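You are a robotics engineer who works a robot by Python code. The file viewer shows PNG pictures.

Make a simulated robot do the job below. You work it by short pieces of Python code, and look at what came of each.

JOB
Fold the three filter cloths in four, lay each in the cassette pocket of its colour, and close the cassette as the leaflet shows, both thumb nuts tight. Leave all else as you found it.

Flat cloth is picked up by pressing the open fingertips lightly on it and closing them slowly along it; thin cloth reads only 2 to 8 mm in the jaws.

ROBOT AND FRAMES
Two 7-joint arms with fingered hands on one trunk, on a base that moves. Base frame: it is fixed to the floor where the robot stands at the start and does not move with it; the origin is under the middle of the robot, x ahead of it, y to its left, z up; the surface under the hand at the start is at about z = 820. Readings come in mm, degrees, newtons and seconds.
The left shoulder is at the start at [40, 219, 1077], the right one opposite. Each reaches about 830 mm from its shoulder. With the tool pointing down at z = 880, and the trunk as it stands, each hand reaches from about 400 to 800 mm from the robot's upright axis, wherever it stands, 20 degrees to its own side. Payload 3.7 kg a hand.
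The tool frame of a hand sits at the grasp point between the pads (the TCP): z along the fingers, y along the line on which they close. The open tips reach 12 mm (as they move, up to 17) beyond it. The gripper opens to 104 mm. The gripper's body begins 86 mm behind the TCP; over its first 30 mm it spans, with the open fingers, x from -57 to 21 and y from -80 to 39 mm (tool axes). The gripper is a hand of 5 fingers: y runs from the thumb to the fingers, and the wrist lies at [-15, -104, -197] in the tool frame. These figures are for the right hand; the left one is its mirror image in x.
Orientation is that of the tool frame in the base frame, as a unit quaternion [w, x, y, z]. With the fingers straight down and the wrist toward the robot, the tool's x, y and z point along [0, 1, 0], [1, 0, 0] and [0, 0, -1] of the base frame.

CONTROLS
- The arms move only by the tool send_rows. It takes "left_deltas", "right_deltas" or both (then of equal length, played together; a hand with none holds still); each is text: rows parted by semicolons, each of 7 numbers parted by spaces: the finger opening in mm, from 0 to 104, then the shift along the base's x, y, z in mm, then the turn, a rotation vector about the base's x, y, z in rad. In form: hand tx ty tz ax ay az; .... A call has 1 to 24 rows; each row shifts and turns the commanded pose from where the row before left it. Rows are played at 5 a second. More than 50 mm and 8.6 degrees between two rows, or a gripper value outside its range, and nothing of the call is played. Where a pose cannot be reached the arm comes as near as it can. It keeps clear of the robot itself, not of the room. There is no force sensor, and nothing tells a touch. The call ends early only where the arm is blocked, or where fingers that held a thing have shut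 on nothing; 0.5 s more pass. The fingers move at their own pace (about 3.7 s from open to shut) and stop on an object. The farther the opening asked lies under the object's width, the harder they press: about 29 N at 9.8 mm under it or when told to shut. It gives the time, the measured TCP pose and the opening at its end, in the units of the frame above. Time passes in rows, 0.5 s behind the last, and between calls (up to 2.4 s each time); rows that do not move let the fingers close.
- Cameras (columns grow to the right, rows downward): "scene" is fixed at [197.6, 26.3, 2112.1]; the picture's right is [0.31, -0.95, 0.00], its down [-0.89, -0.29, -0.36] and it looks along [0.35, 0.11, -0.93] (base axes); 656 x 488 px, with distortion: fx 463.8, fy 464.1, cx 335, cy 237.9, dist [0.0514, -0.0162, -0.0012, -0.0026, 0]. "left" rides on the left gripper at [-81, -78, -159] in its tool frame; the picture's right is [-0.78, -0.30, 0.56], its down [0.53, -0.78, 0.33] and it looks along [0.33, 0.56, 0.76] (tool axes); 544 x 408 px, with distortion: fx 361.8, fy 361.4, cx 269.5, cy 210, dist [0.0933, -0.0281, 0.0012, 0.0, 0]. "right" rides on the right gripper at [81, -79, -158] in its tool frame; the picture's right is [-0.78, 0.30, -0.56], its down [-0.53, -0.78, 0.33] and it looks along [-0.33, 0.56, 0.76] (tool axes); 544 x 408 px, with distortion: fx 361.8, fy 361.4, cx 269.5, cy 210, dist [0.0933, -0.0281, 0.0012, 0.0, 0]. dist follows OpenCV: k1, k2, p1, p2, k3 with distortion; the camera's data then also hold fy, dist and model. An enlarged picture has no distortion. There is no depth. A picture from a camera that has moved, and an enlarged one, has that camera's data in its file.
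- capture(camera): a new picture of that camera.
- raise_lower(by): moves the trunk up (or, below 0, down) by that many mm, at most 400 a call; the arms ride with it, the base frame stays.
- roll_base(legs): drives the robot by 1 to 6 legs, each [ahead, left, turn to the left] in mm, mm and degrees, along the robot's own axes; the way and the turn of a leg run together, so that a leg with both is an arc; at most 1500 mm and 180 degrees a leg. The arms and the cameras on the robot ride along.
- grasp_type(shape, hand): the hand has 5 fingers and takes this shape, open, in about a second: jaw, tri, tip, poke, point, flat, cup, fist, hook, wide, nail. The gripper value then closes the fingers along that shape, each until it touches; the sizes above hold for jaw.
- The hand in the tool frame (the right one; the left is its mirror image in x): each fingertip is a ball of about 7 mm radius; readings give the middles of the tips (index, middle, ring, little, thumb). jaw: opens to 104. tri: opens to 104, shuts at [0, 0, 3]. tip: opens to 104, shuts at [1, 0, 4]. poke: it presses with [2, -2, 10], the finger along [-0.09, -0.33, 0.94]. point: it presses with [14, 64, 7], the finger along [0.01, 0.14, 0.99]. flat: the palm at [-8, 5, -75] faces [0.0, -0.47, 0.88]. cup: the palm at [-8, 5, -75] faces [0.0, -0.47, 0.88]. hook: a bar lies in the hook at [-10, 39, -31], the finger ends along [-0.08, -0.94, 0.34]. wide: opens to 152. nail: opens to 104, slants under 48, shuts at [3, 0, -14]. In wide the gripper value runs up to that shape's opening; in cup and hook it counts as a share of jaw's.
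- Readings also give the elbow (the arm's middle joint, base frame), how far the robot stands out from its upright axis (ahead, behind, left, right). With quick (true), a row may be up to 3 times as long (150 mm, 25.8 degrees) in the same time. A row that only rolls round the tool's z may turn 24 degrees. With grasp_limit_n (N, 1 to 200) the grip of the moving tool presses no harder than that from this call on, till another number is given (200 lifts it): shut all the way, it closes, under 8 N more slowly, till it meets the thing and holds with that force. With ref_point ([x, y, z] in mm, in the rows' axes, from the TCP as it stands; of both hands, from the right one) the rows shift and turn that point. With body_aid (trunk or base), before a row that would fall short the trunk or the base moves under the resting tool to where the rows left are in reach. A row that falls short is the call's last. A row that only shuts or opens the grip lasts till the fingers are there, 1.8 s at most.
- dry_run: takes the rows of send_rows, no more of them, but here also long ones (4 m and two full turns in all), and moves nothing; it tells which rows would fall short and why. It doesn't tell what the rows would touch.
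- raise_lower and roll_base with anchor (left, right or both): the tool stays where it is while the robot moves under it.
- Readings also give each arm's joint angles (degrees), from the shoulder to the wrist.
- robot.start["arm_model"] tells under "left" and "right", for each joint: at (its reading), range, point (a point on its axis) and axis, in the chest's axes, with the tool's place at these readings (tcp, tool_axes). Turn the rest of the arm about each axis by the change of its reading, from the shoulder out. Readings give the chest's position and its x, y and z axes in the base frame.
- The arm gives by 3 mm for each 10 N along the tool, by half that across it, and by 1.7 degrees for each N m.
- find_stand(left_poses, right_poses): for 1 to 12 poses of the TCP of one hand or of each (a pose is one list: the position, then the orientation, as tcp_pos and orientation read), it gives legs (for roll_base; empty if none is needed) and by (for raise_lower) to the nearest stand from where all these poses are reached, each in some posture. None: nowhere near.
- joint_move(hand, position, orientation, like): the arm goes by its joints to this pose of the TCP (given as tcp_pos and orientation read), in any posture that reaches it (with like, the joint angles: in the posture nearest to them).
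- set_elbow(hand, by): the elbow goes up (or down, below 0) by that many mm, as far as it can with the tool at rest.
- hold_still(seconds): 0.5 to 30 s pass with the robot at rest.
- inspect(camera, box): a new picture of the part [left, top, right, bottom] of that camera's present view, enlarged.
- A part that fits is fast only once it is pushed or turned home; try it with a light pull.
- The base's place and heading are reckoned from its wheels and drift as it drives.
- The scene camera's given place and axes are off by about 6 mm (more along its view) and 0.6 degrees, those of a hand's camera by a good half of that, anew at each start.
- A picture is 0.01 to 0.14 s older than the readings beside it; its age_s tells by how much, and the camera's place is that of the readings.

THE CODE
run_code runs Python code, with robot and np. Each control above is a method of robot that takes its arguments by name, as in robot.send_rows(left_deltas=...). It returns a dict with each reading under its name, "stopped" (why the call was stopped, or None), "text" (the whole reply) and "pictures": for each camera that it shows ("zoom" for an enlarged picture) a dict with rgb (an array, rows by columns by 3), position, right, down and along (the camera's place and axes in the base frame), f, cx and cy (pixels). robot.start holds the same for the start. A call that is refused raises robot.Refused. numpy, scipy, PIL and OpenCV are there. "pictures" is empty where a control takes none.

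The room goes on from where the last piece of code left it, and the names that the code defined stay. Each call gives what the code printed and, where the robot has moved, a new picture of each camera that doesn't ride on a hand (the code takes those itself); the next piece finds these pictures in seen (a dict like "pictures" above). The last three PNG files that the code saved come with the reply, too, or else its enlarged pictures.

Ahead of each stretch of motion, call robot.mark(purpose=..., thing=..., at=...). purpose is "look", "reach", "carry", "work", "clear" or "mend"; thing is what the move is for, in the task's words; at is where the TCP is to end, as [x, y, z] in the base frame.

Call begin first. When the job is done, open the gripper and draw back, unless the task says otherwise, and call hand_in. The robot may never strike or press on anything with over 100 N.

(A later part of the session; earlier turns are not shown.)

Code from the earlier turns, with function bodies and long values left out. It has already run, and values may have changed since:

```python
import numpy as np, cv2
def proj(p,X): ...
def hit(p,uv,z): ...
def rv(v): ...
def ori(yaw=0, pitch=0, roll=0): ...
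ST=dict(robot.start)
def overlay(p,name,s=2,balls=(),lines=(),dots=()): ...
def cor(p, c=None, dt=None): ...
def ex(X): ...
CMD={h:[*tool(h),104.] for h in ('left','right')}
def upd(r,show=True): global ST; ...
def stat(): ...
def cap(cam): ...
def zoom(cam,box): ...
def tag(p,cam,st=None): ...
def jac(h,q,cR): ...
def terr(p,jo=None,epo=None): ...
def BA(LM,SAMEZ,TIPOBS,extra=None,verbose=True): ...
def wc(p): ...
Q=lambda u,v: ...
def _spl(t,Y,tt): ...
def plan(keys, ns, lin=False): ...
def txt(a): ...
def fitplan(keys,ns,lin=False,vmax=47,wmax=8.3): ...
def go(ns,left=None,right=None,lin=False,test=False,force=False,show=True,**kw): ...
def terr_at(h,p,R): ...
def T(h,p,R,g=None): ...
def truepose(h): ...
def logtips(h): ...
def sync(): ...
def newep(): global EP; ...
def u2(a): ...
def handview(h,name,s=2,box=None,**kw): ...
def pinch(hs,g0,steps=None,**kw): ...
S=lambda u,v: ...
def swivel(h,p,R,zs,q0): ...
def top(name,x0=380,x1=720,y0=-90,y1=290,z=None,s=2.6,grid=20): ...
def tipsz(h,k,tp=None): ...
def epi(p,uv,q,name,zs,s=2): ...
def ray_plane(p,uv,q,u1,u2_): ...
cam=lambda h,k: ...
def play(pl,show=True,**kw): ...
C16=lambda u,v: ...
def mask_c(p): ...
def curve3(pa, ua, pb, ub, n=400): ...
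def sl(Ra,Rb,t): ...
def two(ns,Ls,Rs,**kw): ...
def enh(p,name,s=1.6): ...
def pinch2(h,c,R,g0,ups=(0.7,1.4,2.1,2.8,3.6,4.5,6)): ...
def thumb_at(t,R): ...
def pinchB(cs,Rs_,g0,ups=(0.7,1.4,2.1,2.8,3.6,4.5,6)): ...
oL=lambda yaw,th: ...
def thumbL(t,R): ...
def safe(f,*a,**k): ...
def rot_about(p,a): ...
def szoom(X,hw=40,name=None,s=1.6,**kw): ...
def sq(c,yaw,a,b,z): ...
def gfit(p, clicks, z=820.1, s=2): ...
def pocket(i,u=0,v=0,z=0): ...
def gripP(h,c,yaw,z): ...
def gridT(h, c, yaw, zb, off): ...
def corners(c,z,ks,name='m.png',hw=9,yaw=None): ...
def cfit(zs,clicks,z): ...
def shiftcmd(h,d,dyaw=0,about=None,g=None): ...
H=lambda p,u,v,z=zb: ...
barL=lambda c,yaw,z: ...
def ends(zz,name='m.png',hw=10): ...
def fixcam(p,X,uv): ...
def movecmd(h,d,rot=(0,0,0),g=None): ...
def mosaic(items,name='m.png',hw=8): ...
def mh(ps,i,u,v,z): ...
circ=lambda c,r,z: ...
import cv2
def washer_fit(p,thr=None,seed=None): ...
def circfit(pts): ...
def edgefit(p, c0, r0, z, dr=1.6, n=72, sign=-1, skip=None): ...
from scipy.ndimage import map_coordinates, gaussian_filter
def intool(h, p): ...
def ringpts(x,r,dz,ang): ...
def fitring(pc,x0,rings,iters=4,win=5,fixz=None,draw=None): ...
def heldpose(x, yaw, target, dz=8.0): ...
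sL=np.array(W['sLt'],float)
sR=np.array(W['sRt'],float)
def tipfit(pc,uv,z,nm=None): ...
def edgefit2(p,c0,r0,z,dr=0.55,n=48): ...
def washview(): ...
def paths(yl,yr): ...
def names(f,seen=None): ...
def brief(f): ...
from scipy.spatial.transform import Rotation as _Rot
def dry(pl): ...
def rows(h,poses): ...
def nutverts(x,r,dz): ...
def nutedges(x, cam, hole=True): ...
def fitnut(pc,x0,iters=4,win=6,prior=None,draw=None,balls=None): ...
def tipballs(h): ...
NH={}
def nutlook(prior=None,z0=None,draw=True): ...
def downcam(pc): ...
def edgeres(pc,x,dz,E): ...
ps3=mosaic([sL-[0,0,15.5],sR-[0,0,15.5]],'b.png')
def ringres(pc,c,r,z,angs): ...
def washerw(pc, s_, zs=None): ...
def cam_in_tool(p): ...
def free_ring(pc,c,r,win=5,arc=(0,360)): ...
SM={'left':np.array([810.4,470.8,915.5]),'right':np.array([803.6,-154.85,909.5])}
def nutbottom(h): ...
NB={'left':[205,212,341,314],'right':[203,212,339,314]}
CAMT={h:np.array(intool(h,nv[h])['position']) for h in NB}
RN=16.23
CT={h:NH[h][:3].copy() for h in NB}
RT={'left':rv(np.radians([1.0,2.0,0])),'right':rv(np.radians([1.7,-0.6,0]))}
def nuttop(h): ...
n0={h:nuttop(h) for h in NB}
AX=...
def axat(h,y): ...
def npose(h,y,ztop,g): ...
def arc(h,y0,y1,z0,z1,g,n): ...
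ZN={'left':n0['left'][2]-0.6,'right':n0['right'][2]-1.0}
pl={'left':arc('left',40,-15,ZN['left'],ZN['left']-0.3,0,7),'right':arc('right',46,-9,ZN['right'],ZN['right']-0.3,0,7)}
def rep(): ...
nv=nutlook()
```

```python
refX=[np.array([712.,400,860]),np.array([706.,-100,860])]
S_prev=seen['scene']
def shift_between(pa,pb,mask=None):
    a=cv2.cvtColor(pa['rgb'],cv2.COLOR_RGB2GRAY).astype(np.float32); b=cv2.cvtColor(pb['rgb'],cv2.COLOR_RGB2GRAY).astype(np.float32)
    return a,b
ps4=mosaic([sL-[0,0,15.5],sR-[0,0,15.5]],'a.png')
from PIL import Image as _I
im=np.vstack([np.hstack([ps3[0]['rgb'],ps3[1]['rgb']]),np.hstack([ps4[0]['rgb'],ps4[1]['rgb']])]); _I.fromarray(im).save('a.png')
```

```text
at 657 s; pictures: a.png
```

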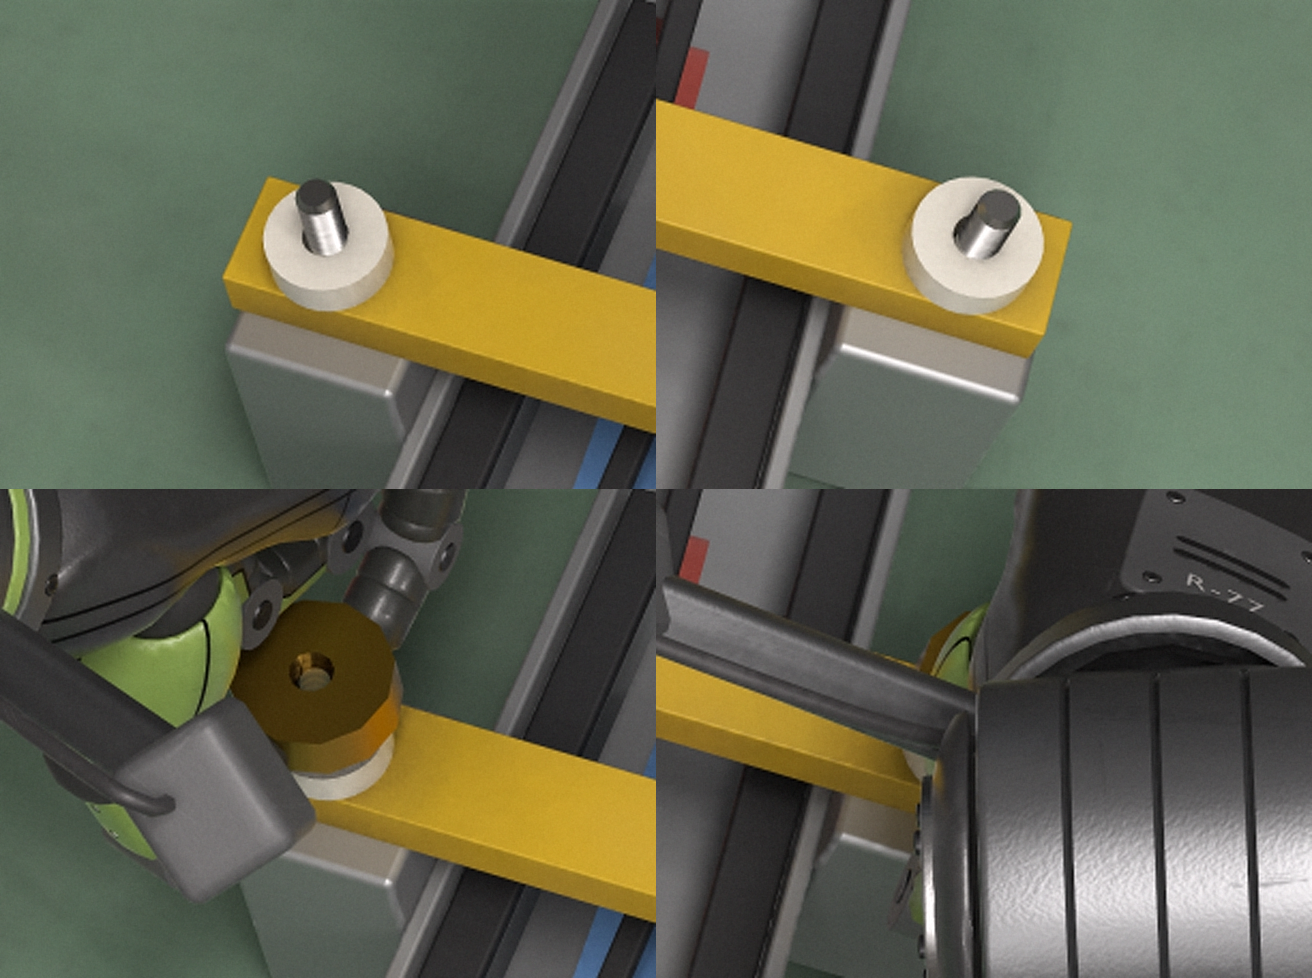

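```python
AX['left'].update({-15:np.array([811.8,469.3]),-45:np.array([810.6,468.1]),-90:np.array([809.6,466.6])})
AX['right'].update({-9:np.array([802.9,-156.2]),-70:np.array([802.6,-157.6])})
ZN={'left':ZN['left']-0.5,'right':ZN['right']-0.3}
pl={'left':arc('left',-15,-80,ZN['left'],ZN['left']-0.3,0,8),'right':arc('right',-9,-59,ZN['right'],ZN['right']-0.2,0,8)}
dd=dry(pl); print(dd)
if 'short' not in dd:
    play(pl); nv=nutlook(); rep(); logtips('left'); logtips('right')
```

```text
every row is in reach
left [813.4 470.1 899.4] err [ 0.9  0.2 -1.3] [-0.3 -0.   0.1] w 23.9 q [82, 21, -67, 39, 105, -83, -68]
right [ 797.6 -163.3  893. ] err [-1.5  0.1  1.1] [ 0.1 -0.2  0.1] w 25.1 q [85, 58, -85, 79, 48, -85, 85]
t 659.3 chest [203.0, 287.3, 1106.0] base [198.8, 283.1, 3.0]
left [ -3.72   1.2  -17.91] [ 1.3  2.1 16.9] 0.23 84 world [808.8  466.37 917.3 ]
right [  3.93   1.07 -19.89] [ 1.7 -0.7 12.6] 0.05 90 world [ 801.69 -156.38  915.38]
left yaw -79.9 nut [808.8  466.37 917.3 ] ax [809.8 466.9] nut phase(world) 8.2 elbow [522.0, 622.9, 1070.9]
right yaw -58.9 nut [ 801.69 -156.38  915.38] ax [ 802.7 -157.3] nut phase(world) 3.5 elbow [449.0, -177.2, 1090.9]
left nail 23.9 [[-1.8, 19.0, -13.4], [8.1, -1.9, -59.2], [25.6, -4.0, -65.6], [36.4, -6.0, -70.9], [-2.1, -19.8, -14.8]]
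right nail 25.1 [[2.9, 19.6, -13.7], [-8.6, -2.2, -59.5], [-25.1, -3.9, -64.7], [-36.6, -6.3, -71.0], [1.3, -20.4, -14.6]]
at 659 s; pictures: scene, a.png, b.png
```

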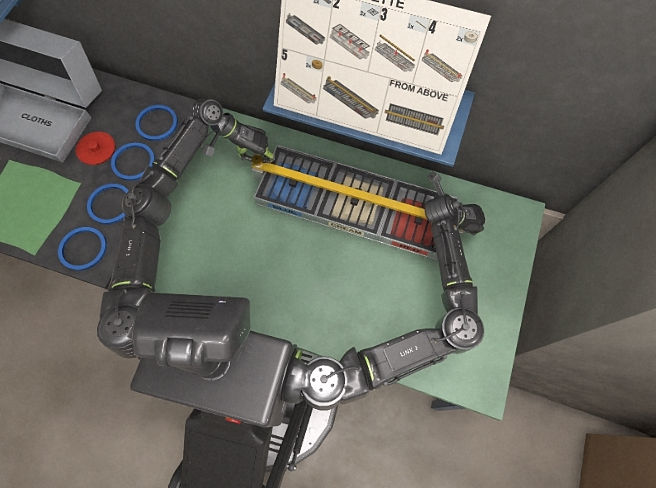

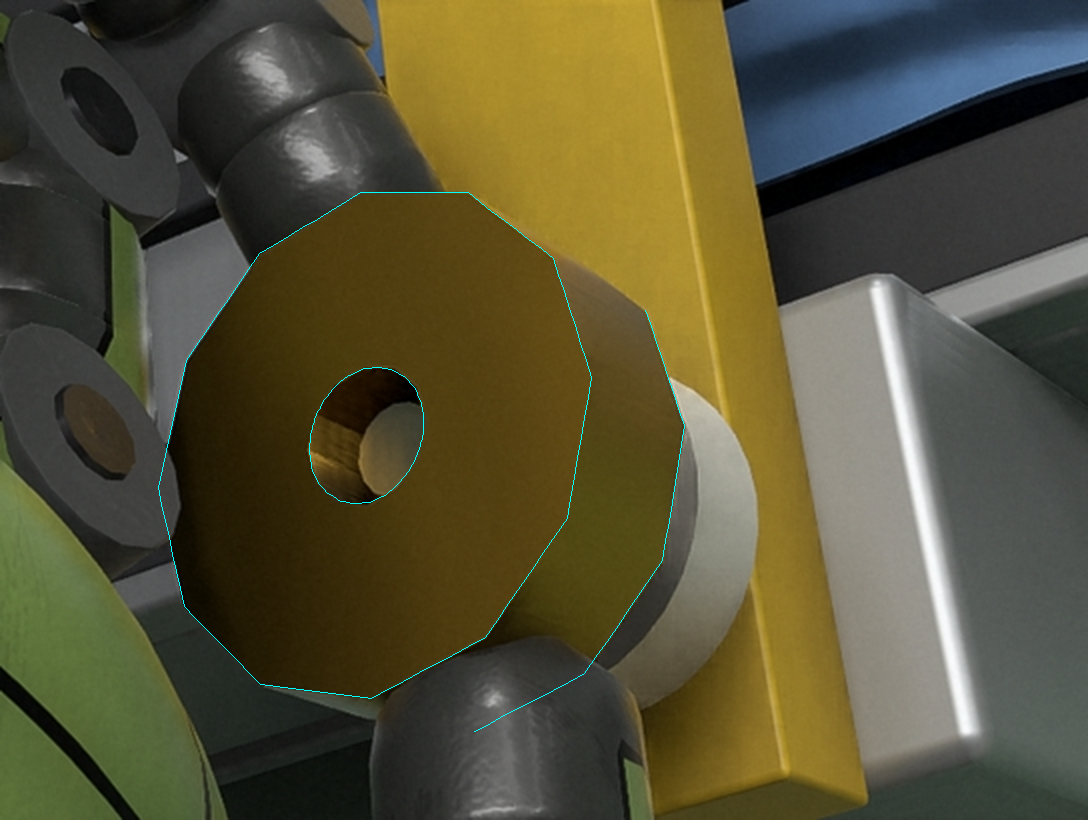

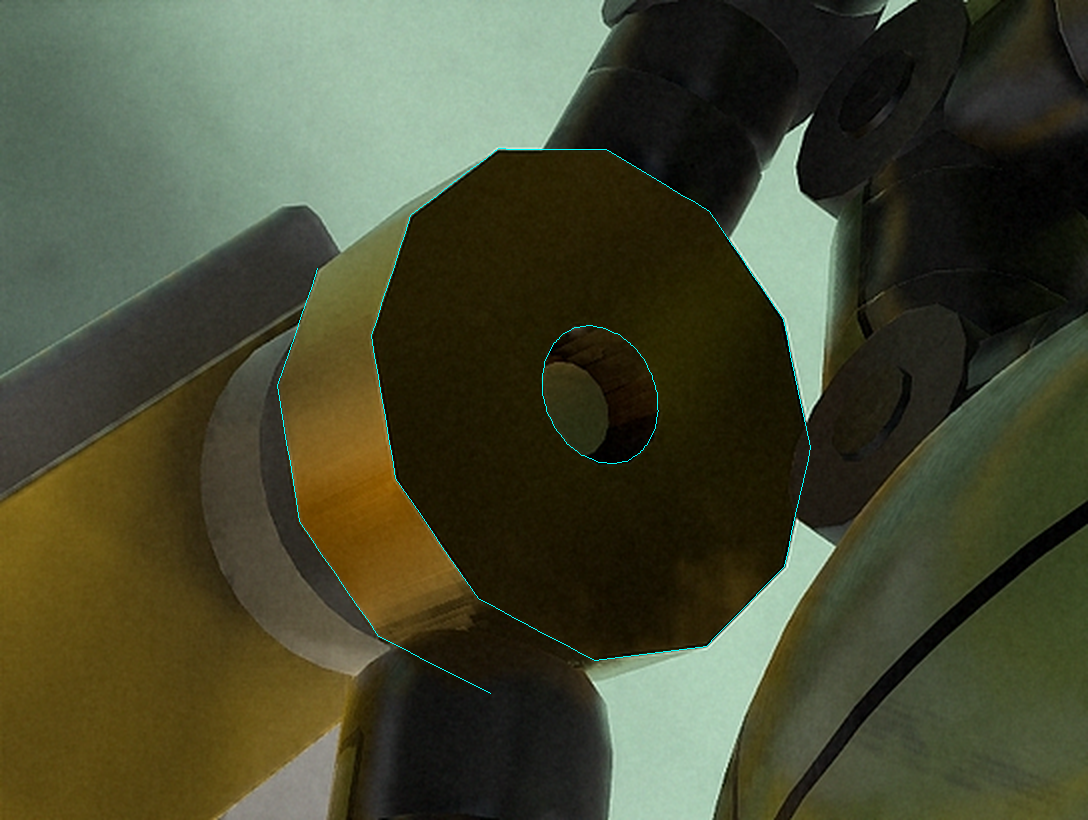

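```python
AX['left'].update({-80:np.array([809.3,466.5]),-90:np.array([809.0,466.2])})
AX['right'].update({-59:np.array([801.7,-156.5]),-70:np.array([801.5,-156.5])})
ZC={'left':([-80,-15,40],[-2.1,-1.1,0]),'right':([-59,-9,46],[1.0,0.8,0])}
def npose(h,y,ztop,g):
    R=ori(y,0,0)@RT[h].T; p=np.r_[axat(h,y),ztop+np.interp(y,*ZC[h])]-R@CT[h]; return T(h,p,R,g)
CT={'left':np.array([-2.1,0.7,-17.8]),'right':np.array([2.8,0.9,-18.4])}
ZN={'left':919.4,'right':914.35}
YS={'left':(40,-80),'right':(52,-68)}; YC={'left':-80,'right':-59}
def backrows(h,y1=None):
    y0=YC[h]; y1=YS[h][0] if y1 is None else y1; c=CMD[h]
    out=[(c[0],c[1],37)]
    for t,g in zip((0.10,0.29,0.5,0.71,0.90,1.0),(42,42,42,42,42,40)): out.append(npose(h,y0+(y1-y0)*t,ZN[h],g))
    return out
pl={h:backrows(h) for h in NB}; dd=dry(pl); print(dd)
if 'short' not in dd:
    play(pl,quick=True); YC={h:YS[h][0] for h in NB}
    for h in NB: NH[h][:3]=CT[h]
    NH['right'][5]=np.radians(12.6+111-120); NH['left'][5]=np.radians(17)
    nv=nutlook(); rep(); logtips('left'); logtips('right')
```

```text
every row is in reach
left [810.8 473.9 901.6] err [-0.4  0.4 -0.7] [ 0.1 -0.3  0.2] w 40.9 q [74, 22, -67, 81, 33, -99, 83]
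right [ 802.7 -161.2  892.7] err [-1.1  0.5 -0.3] [ 0.3 -0.1 -0.2] w 40.3 q [81, 53, -69, 35, 112, -79, -70]
t 662.3 chest [202.5, 286.6, 1106.6] base [198.9, 283.1, 3.0]
left [ -2.1    0.49 -17.15] [ 0.9  2.7 16.7] 0.04 108 world [809.97 470.34 918.32]
right [  1.83   1.29 -18.43] [ 2.4 -0.7  3.6] 0.19 112 world [ 802.91 -154.52  914.03]
left yaw 40.2 nut [809.97 470.34 918.32] ax [810.4 470.6] nut phase(world) 8.5 elbow [513.0, 629.1, 1033.0]
right yaw 51.7 nut [ 802.91 -154.52  914.03] ax [ 802.9 -154.7] nut phase(world) 3.1 elbow [469.0, -158.0, 1079.9]
left nail 40.9 [[-2.3, 26.8, -13.6], [8.0, -3.5, -47.8], [24.5, -7.2, -54.8], [36.0, -8.7, -62.8], [-1.0, -27.8, -15.1]]
right nail 40.3 [[0.5, 27.7, -14.0], [-9.6, -4.2, -47.1], [-25.3, -6.5, -55.1], [-36.2, -8.0, -61.2], [0.5, -27.8, -15.0]]
at 662 s; pictures: scene, a.png, b.png
```

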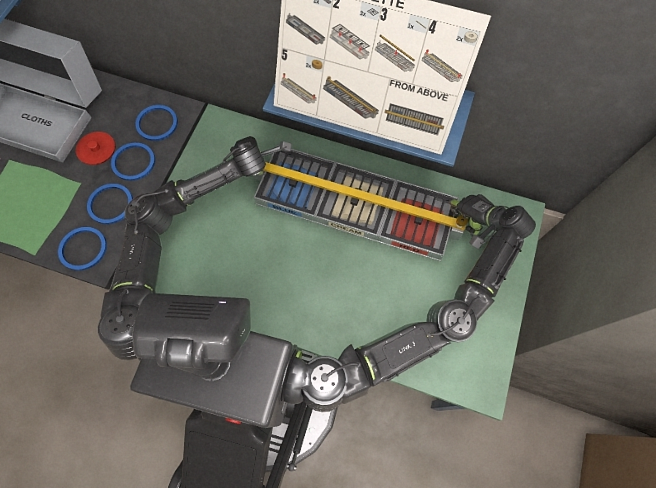

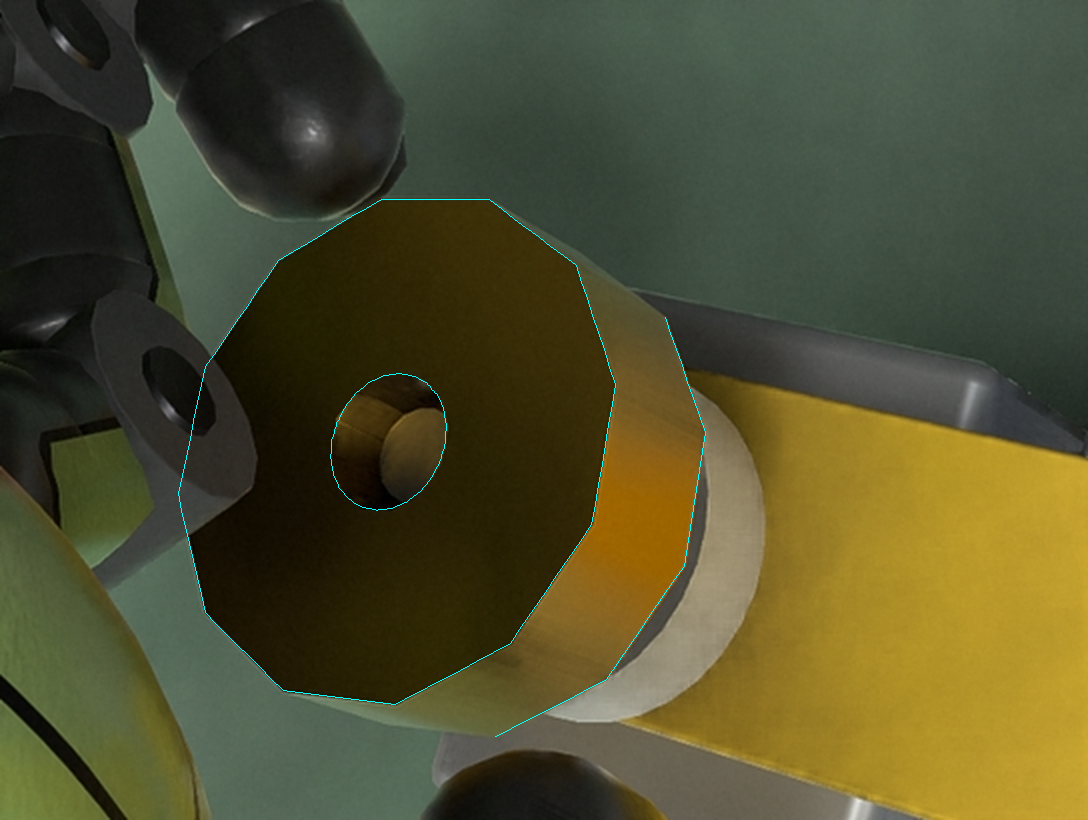

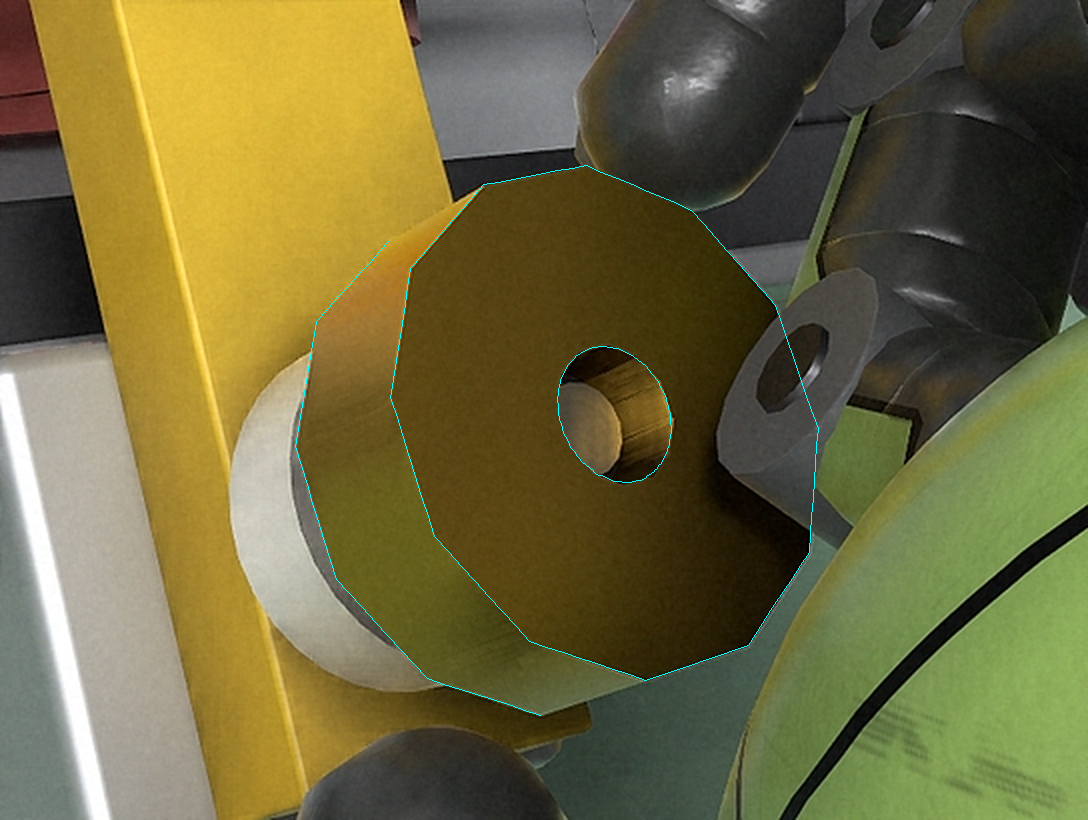

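```python
def tipdepth(h,p,lo=-6.5,hi=4.5):
    # depth of the stud tip below the nut's top face (negative: it stands proud)
    pc=intool(h,p); x=NH[h]; g=gaussian_filter(np.sqrt(pc['rgb'].astype(float))*16,(0.7,0.7,0))
    gm=np.sqrt(sum(np.gradient(g[:,:,c],axis=a)**2 for c in range(3) for a in(0,1)))
    C=np.array(pc['position']); far=np.arctan2(x[1]-C[1],x[0]-C[0]); sc=[]
    ds=np.arange(lo,hi,0.05); uc=np.array(proj(pc,x[None,:3]))[0]
    for d in ds:
        ang=far+np.radians(np.arange(-60,61,5.)) if d>0 else far+np.radians(np.arange(0,360,10.))
        uv=np.array(proj(pc,ringpts(x,2.95,d,ang))); sc.append(np.median(map_coordinates(gm,[uv[:,1],uv[:,0]],order=1)))
    sc=np.array(sc); return round(float(ds[sc.argmax()]),2),round(float(sc.max()),1)
LOG=[]
def note(lab):
    e={h:tipdepth(h,nv[h]) for h in NB}; LOG.append((lab,e)); print(lab,e)
note('1 stroke')
ZN={'left':918.6,'right':914.0}
PITCH=1.25
def strokerows(h,n=12,y1=None):
    y0=YC[h]; y1=YS[h][1] if y1 is None else y1; c=CMD[h]; dz=PITCH*(y0-y1)/360
    t=np.linspace(0,1,n+1)[1:]; t=0.75*t+0.25*(0.5-0.5*np.cos(np.pi*t))
    return [(c[0],c[1],0)]+[npose(h,y0+(y1-y0)*s,ZN[h]-dz*s,0) for s in t],dz
pl={}; dzs={}
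for h in NB: pl[h],dzs[h]=strokerows(h)
dd=dry(pl); print(dd)
if 'short' not in dd:
    play(pl,quick=True,grasp_limit_n=12)
    for h in NB: YC[h]=YS[h][1]; ZN[h]-=dzs[h]; NH[h][:3]=CT[h]
    nv=nutlook(); rep(); note('2 strokes')
```

```text
1 stroke {'left': (3.4, 41.3), 'right': (3.55, 55.5)}
every row is in reach
left [814.8 470.3 898.8] err [2.4 0.8 0.4] [-0.3 -0.5 -0. ] w 24.2 q [80, 20, -58, 39, 97, -86, -67]
right [ 797.9 -162.   893.7] err [-0.4  0.7 -0.2] [0.1 0.1 0. ] w 23.6 q [87, 55, -87, 76, 49, -91, 92]
t 666.1 chest [203.4, 287.5, 1100.0] base [198.8, 283.1, 3.0]
left [-10.35  -5.5  -29.73] [ 4.   5.4 27.5] 1.09 37 world [802.65 472.38 928.55]
right [  2.76   1.43 -18.95] [ 1.6 -0.5  3.1] 0.09 89 world [ 801.3  -156.4   914.95]
left yaw -80.0 nut [802.65 472.38 928.55] ax [809.3 466.5] nut phase(world) 27.4 elbow [523.0, 617.2, 1056.0]
right yaw -68.0 nut [ 801.3  -156.4   914.95] ax [ 801.5 -156.5] nut phase(world) 3.9 elbow [464.1, -164.8, 1091.0]
2 strokes {'left': (1.7, 9.6), 'right': (3.05, 43.5)}
at 666 s; pictures: scene, a.png, b.png
```

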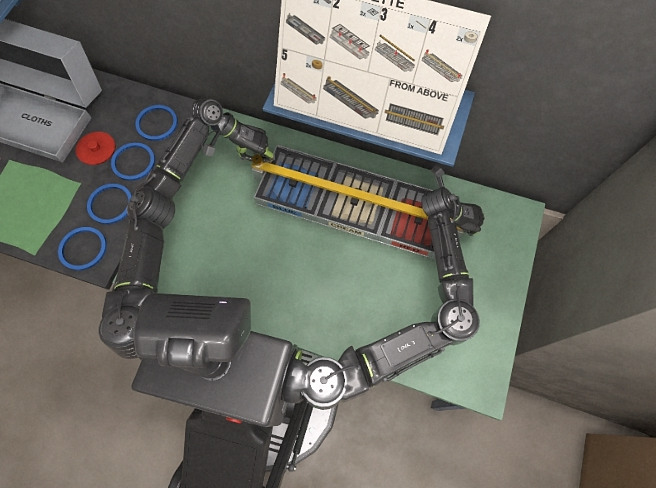

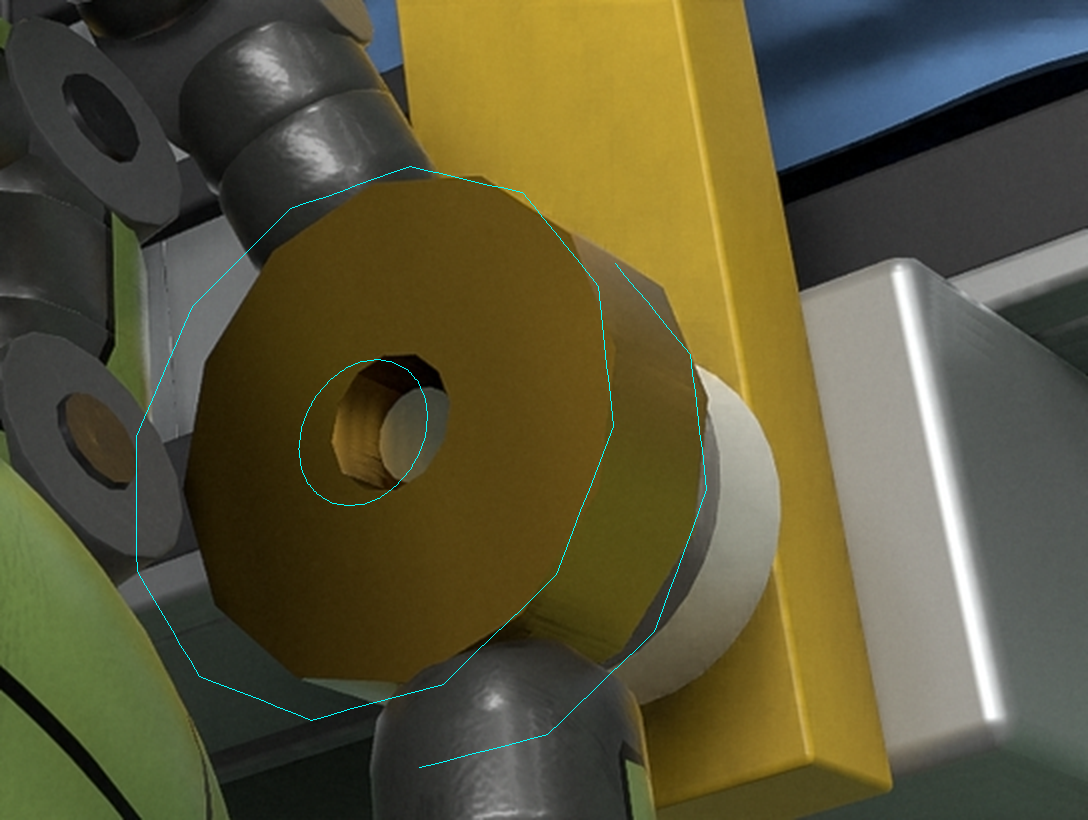

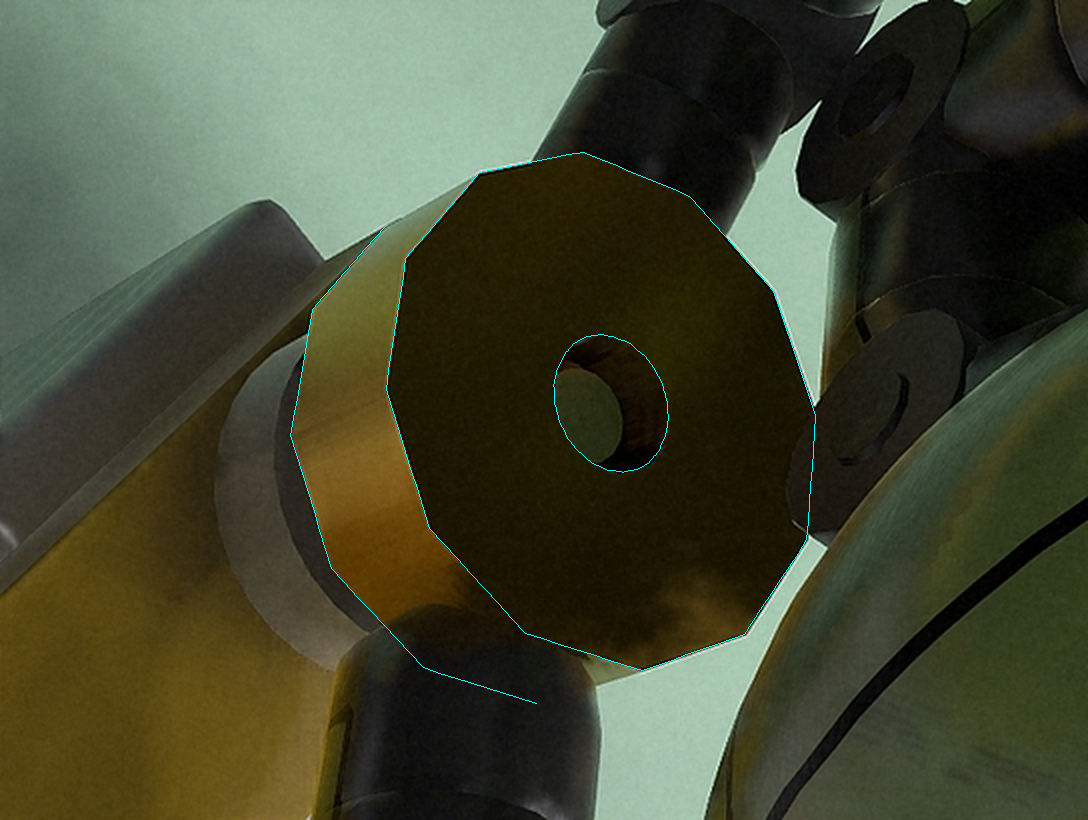

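```python
def coarse(pc,x0):
    g=gaussian_filter(np.sqrt(pc['rgb'].astype(float))*16,(1.5,1.5,0))
    gm=np.minimum(np.sqrt(sum(np.gradient(g[:,:,c],axis=a)**2 for c in range(3) for a in(0,1))),6)
    best=(-1,None); ts=np.linspace(.1,.9,5); du,dv=np.meshgrid(np.arange(-40,41,2.),np.arange(-40,41,2.)); du=du.ravel(); dv=dv.ravel()
    for ph in np.radians(np.arange(0,30,2.5)):
        x=x0.copy(); x[5]=ph; V=nutverts(x,RN,0); X=(V[:,None]+(np.roll(V,-1,0)-V)[:,None]*ts[None,:,None]).reshape(-1,3); uv=np.array(proj(pc,X))
        s=map_coordinates(gm,[uv[None,:,1]+dv[:,None],uv[None,:,0]+du[:,None]],order=1).mean(1); k=s.argmax()
        if s[k]>best[0]: best=(s[k],ph,du[k],dv[k])
    x=x0.copy(); x[5]=best[1]; u=np.array(proj(pc,x0[None,:3]))[0]+best[2:]; x[:3]=hit(pc,u,x0[2]); return x
def nutlook(draw=True,hs=('left','right'),show=False):
    out={}
    for h,nm in(('left','a.png'),('right','b.png')):
        if h not in hs: continue
        p=zoom(h,NB[h]); pc=intool(h,p); x0=np.r_[CT[h],_Rot.from_matrix(RT[h]).as_rotvec()[:2],0]
        x=coarse(pc,x0)
        x,e,n=fitnut(pc,x,iters=4,win=5,draw=nm if draw else None,balls=tipballs(h),prior=[(3,x0[3],0.01),(4,x0[4],0.01)]); NH[h]=x; out[h]=p
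        print(h,'in tool',x[:3].round(1),np.degrees(x[3:]).round(1),round(e,2),n)
    return out
nv=nutlook(); rep(); note('2 strokes')
def casshift(ref=None):
    # shift of the cassette's two ends in the scene picture, mm
    out=[]
    for i,X in enumerate(CREF):
        p=szoom(X,hw=8,name='tmp.png',s=1); out.append(p)
    return out
import os
CREF=[np.array([712.,430,850]),np.array([705.,-115,850])]
c0s=mosaic(CREF,'c.png')
```

```text
left in tool [ -5.4   1.1 -17.5] [ 1.4  1.6 13.5] 0.17 87
right in tool [  2.8   1.4 -19. ] [ 1.7 -0.5  3.2] 0.18 85
left yaw -80.0 nut [808.42 466.43 916.37] ax [809.3 466.5] nut phase(world) 11.4 elbow [523.0, 617.2, 1056.0]
right yaw -68.0 nut [ 801.31 -156.35  915.01] ax [ 801.5 -156.5] nut phase(world) 3.9 elbow [464.1, -164.8, 1091.0]
2 strokes {'left': (2.95, 50.9), 'right': (3.05, 45.8)}
at 666 s; pictures: a.png, b.png, c.png
```

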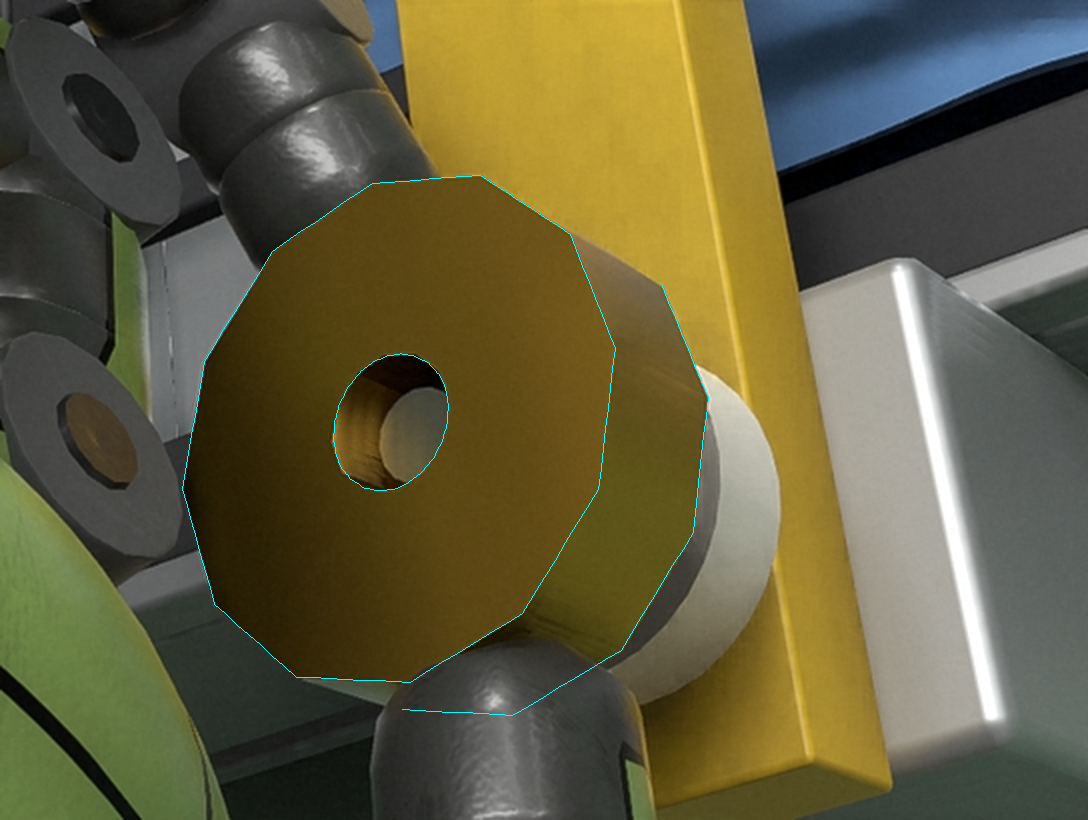

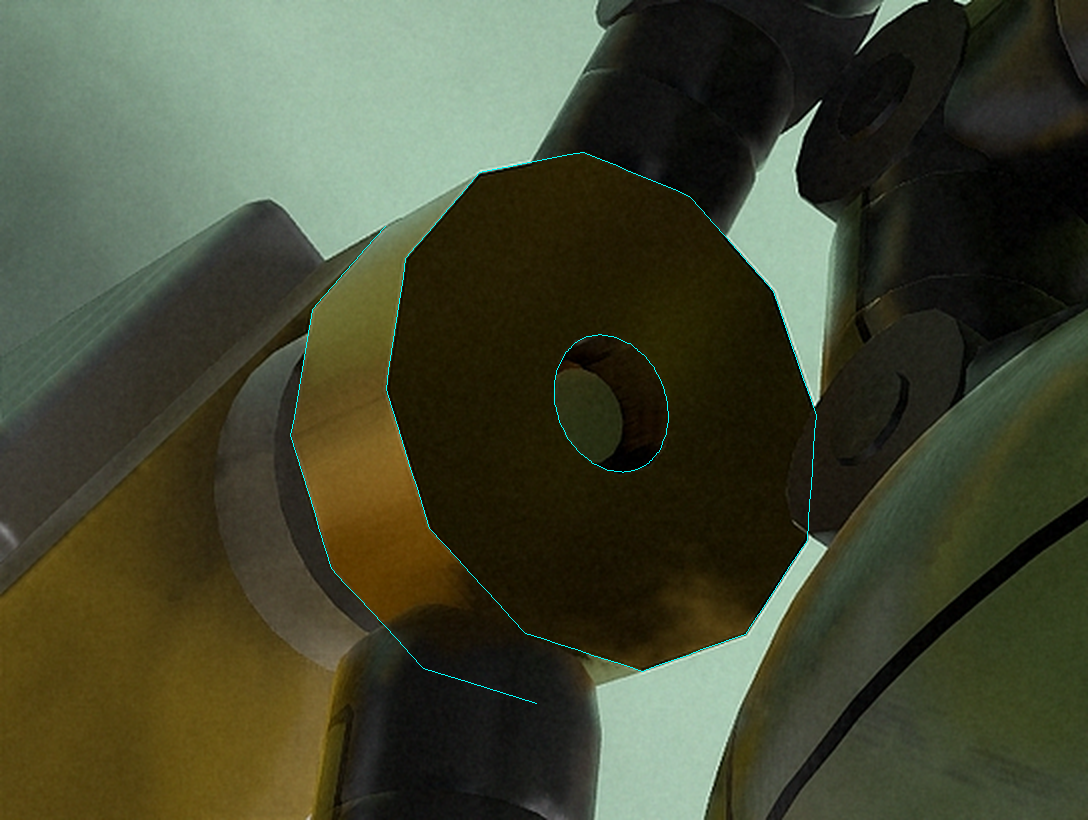

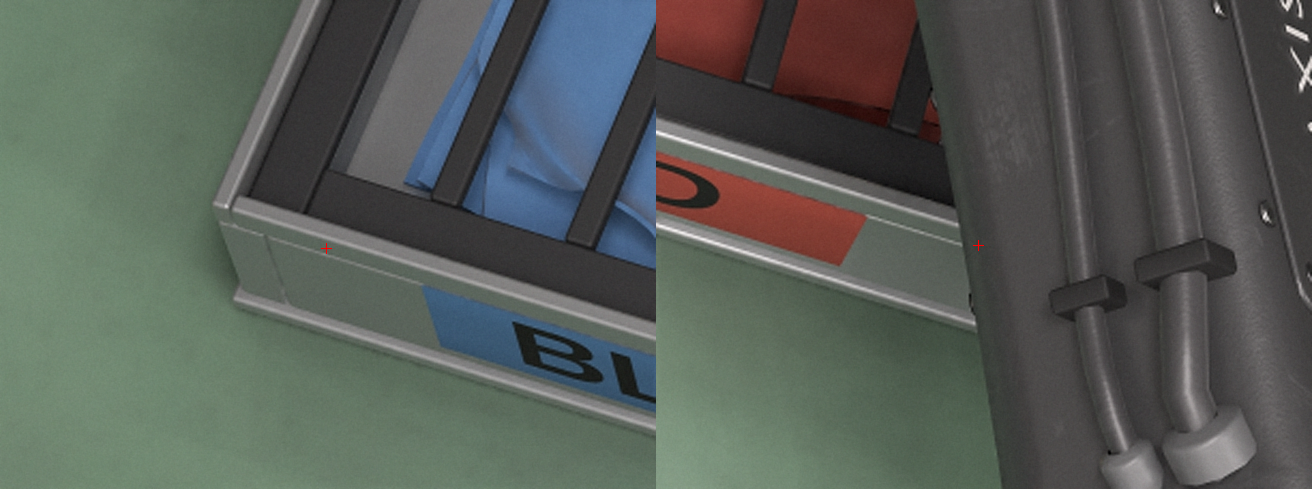

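```python
AX['left'].update({-80:np.array([807.6,466.2]),-90:np.array([807.0,465.9]),-45:np.array([809.8,468.0]),40:np.array([810.4,470.3])})
Z0={'left':915.1,'right':910.6}; DEP={'left':2.95,'right':3.05}; NS=2
CT['right'][2]=-17.8; CT['left'][2]=-17.4
def cycle(hs=('left','right'),lim=12,n=12,draw=False):
    global nv,NS
    pl={}; keep=dict(YC)
    for h in hs:
        ZN[h]=Z0[h]+DEP[h]; b=backrows(h); y0,y1=YS[h]
        t=np.linspace(0,1,n+1)[1:]; t=0.75*t+0.25*(0.5-0.5*np.cos(np.pi*t)); dz=0.45*(y0-y1)/120
        pl[h]=b+[(b[-1][0],b[-1][1],0)]+[npose(h,y0+(y1-y0)*s,ZN[h]-dz*s,0) for s in t]
    dd=dry(pl)
    if 'short' in dd: print(dd); return False
    play(pl,quick=True,grasp_limit_n=lim); NS+=1
    for h in hs: YC[h]=YS[h][1]
    nv=nutlook(draw=draw,hs=hs); ok=True
    for h in hs:
        d,sc=tipdepth(h,nv[h],DEP[h]-1.2,DEP[h]+0.4); off=NH[h][:3]-CT[h]
        print('  ',NS,h,'tip depth',d,'sank %.2f'%(DEP[h]-d),'score',sc,'nut',nuttop(h).round(1))
        LOG.append((NS,h,d,np.degrees(NH[h][5])))
        if DEP[h]-d<0.2 or np.linalg.norm(off[:2])>4 or sc<12: ok=False
        DEP[h]=d
    return ok
robot.mark(purpose='work',thing='thumb nuts',at=[810,470,898])
for i in range(4):
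    if not cycle(draw=True): break
```

```text
left [812.4 469.8 897.9] err [ 1.7  0.6 -0.3] [-0.4 -0.1 -0.2] w 23.2 q [77, 19, -50, 40, 90, -89, -66]
right [ 797.8 -162.1  893.6] err [-0.6  0.6 -0.5] [-0.3 -0.  -0.1] w 26.4 q [90, 55, -92, 76, 51, -90, 94]
t 672.4 chest [203.9, 287.5, 1100.0] base [198.9, 283.1, 3.0]
left in tool [ -3.1   1.1 -17.7] [ 1.4  1.9 11.8] 0.18 81
right in tool [  2.8   1.6 -18.6] [ 2.  -0.5  3. ] 0.13 90
   3 left tip depth 2.55 sank 0.40 score 41.8 nut [808.4 466.2 915.7]
   3 right tip depth 2.65 sank 0.40 score 51.9 nut [ 801.3 -156.5  914.5]
left [812.4 469.6 897.5] err [ 1.7  0.4 -0.3] [-0.6 -0.2 -0.3] w 23.9 q [77, 19, -49, 40, 90, -89, -67]
right [ 798.  -162.3  893.3] err [-0.3  0.4 -0.4] [-0.1  0.2  0.1] w 23.6 q [90, 55, -92, 76, 51, -90, 94]
t 678.7 chest [204.1, 287.1, 1101.7] base [198.8, 283.1, 3.0]
left in tool [ -3.    1.1 -17.6] [ 1.7  1.9 14.3] 0.03 80
right in tool [  2.9   1.3 -18.5] [ 1.7 -0.4 30.1] 0.05 86
   4 left tip depth 2.1 sank 0.45 score 56.6 nut [808.5 466.2 915.2]
   4 right tip depth 2.2 sank 0.45 score 53.2 nut [ 801.6 -156.4  914.1]
left [811.4 469.7 896.9] err [ 0.7  0.5 -0.4] [ 0.1  0.2 -0.2] w 23.6 q [77, 19, -49, 40, 90, -89, -66]
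right [ 798.1 -162.5  893.2] err [-0.2  0.2 -0. ] [ 0.1 -0.3 -0.1] w 23.2 q [90, 55, -93, 76, 52, -89, 94]
t 684.9 chest [203.7, 286.8, 1101.5] base [198.8, 283.1, 3.0]
left in tool [ -2.3   1.  -17.9] [1.  2.1 0.6] 0.05 70
right in tool [  2.9   1.  -18.1] [ 1.7 -0.8 31.4] 0.09 86
   5 left tip depth 1.8 sank 0.30 score 31.1 nut [808.3 466.3 914.9]
   5 right tip depth 1.8 sank 0.40 score 54.3 nut [ 801.4 -156.4  913.7]
left [813.3 469.9 897.3] err [2.6 0.7 0.3] [-0.4  0.   0.1] w 23.2 q [77, 19, -50, 40, 90, -89, -66]
right [ 798.6 -162.2  892.4] err [ 0.3  0.5 -0.4] [-0.3 -0.1 -0.2] w 24.8 q [91, 55, -94, 76, 52, -89, 95]
t 691.0 chest [204.5, 287.2, 1101.6] base [198.9, 283.1, 3.0]
left in tool [ -4.2   1.1 -17.1] [1.4 2.  2.2] 0.18 78
right in tool [  2.3   1.1 -18.8] [ 1.9 -0.6  7.5] 0.09 93
   6 left tip depth 1.3 sank 0.50 score 38.8 nut [808.3 466.2 914.5]
   6 right tip depth 1.35 sank 0.45 score 54.4 nut [ 801.4 -156.3  913.5]
at 691 s; pictures: scene, a.png, b.png
```

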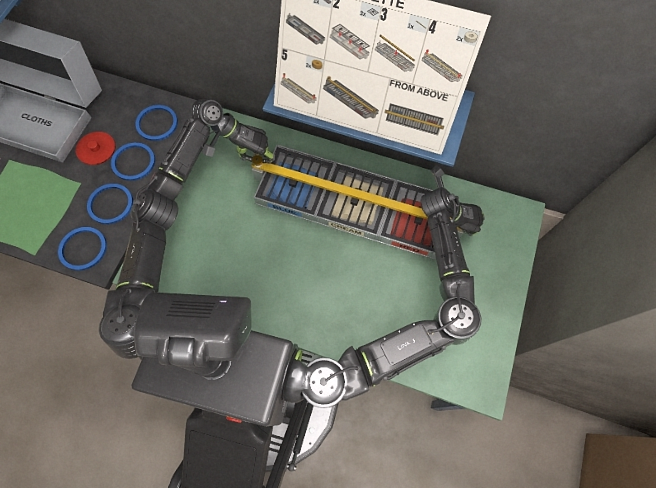

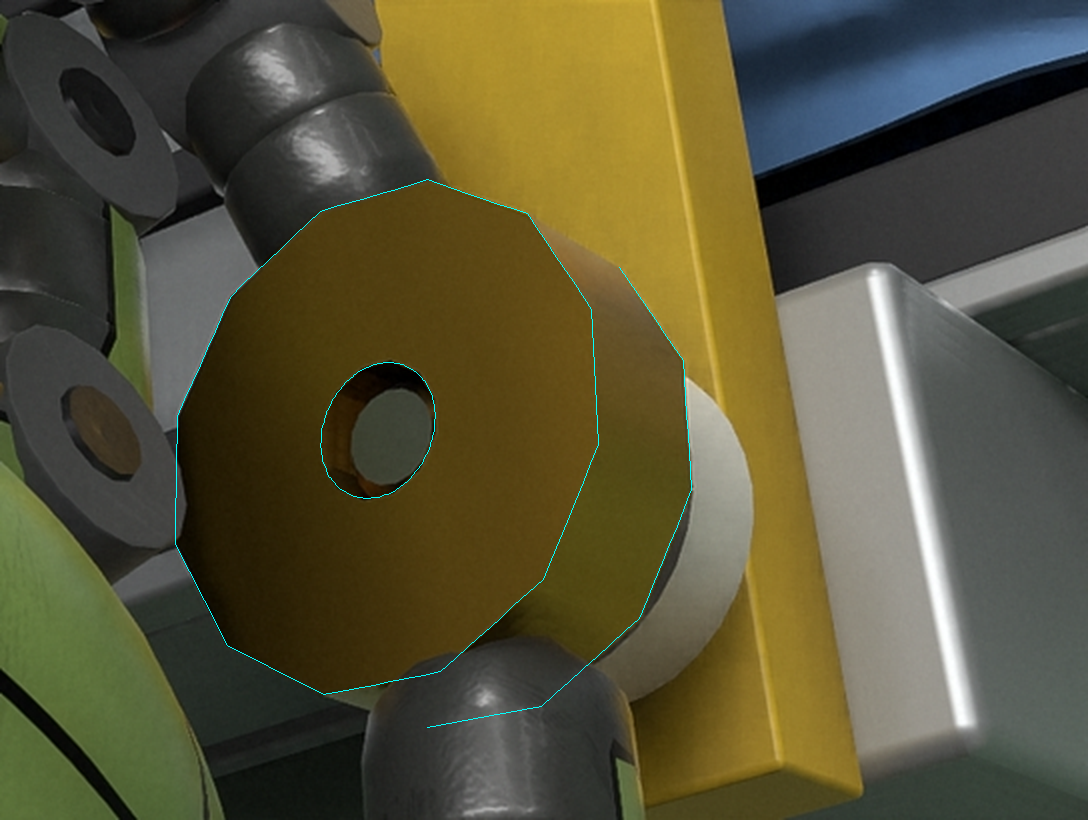

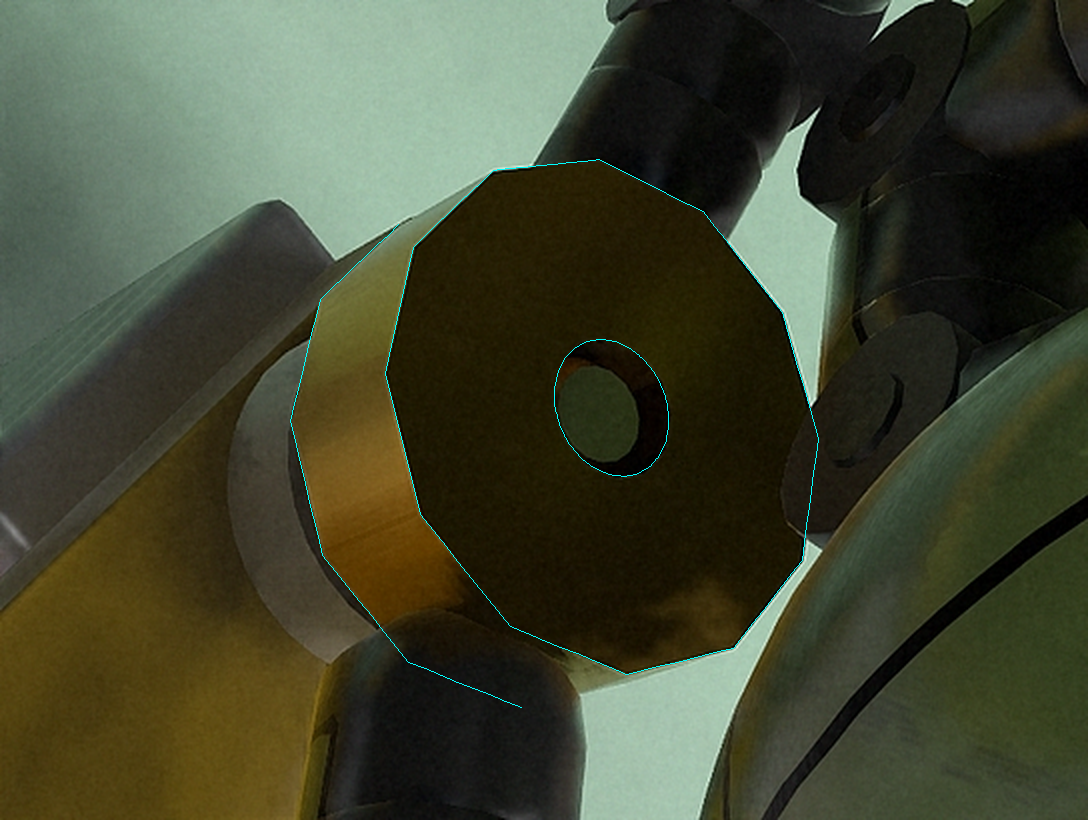

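```python
for i in range(7):
    if DEP['left']<0.2: CT['left'][2]=-17.0; CT['right'][2]=-17.2
    if not cycle(draw=True): break
```

```text
left [814.1 470.2 896.5] err [ 3.4  0.9 -0. ] [-0.6 -0.2  0.1] w 24.5 q [76, 19, -49, 40, 89, -89, -66]
right [ 799.3 -161.7  892.1] err [ 1.   1.  -0.3] [-0.4 -0.2  0.3] w 23.9 q [90, 55, -93, 76, 51, -89, 94]
t 697.1 chest [205.5, 287.1, 1102.1] base [198.9, 283.1, 3.0]
left in tool [ -5.    1.3 -17.5] [1.9 1.7 1.6] 0.22 90
right in tool [  1.5   1.4 -18.5] [ 2.  -0.6 -1.3] 0.15 80
   7 left tip depth 0.9 sank 0.40 score 52.3 nut [808.3 466.2 914.1]
   7 right tip depth 0.95 sank 0.40 score 55.4 nut [ 801.4 -156.3  912.9]
left [813.  469.9 896.2] err [2.3 0.6 0.1] [-0.4 -0.4  0.1] w 23.2 q [77, 20, -50, 41, 91, -88, -66]
right [ 798.5 -161.5  891.8] err [ 0.2  1.2 -0.2] [-0.  -0.1  0. ] w 23.2 q [92, 55, -95, 76, 53, -89, 95]
t 703.2 chest [204.8, 286.9, 1100.0] base [198.9, 283.0, 3.0]
left in tool [ -3.7   1.2 -17.5] [ 1.6  1.6 27.8] 0.17 74
right in tool [  2.1   1.8 -18.4] [ 1.8 -0.6  0.3] 0.02 78
   8 left tip depth 0.45 sank 0.45 score 44.9 nut [808.4 466.2 913.8]
   8 right tip depth 0.55 sank 0.40 score 60.6 nut [ 801.4 -156.4  912.5]
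left [813.3 470.2 895.5] err [ 2.6  1.  -0.2] [-0.2 -0.4  0.1] w 23.2 q [76, 19, -49, 41, 89, -88, -66]
right [ 798.3 -161.9  891.2] err [-0.   0.8 -0.4] [-0.4 -0.1 -0.2] w 25.4 q [88, 55, -90, 76, 50, -90, 94]
t 709.4 chest [205.0, 286.7, 1102.4] base [198.9, 283.0, 3.0]
left in tool [ -4.1   1.4 -17.7] [ 1.4  1.6 29.2] 0.03 91
right in tool [  2.4   1.5 -18.6] [ 2.2 -0.6  8. ] 0.18 89
   9 left tip depth 0.0 sank 0.45 score 42.2 nut [808.3 466.2 913.3]
   9 right tip depth 0.1 sank 0.45 score 59.7 nut [ 801.4 -156.4  912.1]
left [814.  470.1 895.9] err [3.3 0.8 0.3] [-0.3 -0.1 -0. ] w 24.5 q [77, 18, -49, 39, 89, -89, -66]
right [ 798.4 -161.5  890.9] err [ 0.1  1.2 -0.8] [ 0.1 -0.3  0. ] w 24.5 q [87, 55, -87, 76, 49, -91, 93]
t 715.5 chest [205.1, 286.6, 1100.5] base [198.9, 283.1, 3.0]
left in tool [ -5.    1.1 -16.7] [1.3 2.  0.1] 0.17 95
right in tool [  2.1   1.8 -18.5] [ 1.6 -0.8  2.9] 0.04 82
   10 left tip depth -0.2 sank 0.20 score 29.6 nut [808.1 466.2 912.7]
   10 right tip depth -0.4 sank 0.50 score 39.4 nut [ 801.2 -156.5  911.7]
left [813.5 470.2 895.4] err [ 2.8  0.9 -0. ] [-0.6 -0.2 -0.1] w 23.2 q [76, 19, -48, 40, 89, -89, -66]
right [ 798.3 -161.7  890.6] err [-0.   1.  -0.6] [ 0.1 -0.2 -0.1] w 23.2 q [89, 55, -91, 76, 51, -90, 94]
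t 721.7 chest [205.4, 286.2, 1100.4] base [198.9, 283.0, 3.0]
left in tool [ -4.3   1.6 -16.9] [ 1.7  1.9 28. ] 0.21 89
right in tool [  2.4   1.7 -18.4] [ 1.6 -0.8  5.3] 0.06 87
   11 left tip depth -0.7 sank 0.50 score 28.5 nut [808.4 466.  912.4]
   11 right tip depth -0.55 sank 0.15 score 27.1 nut [ 801.4 -156.4  911.3]
at 722 s; pictures: scene, a.png, b.png
```

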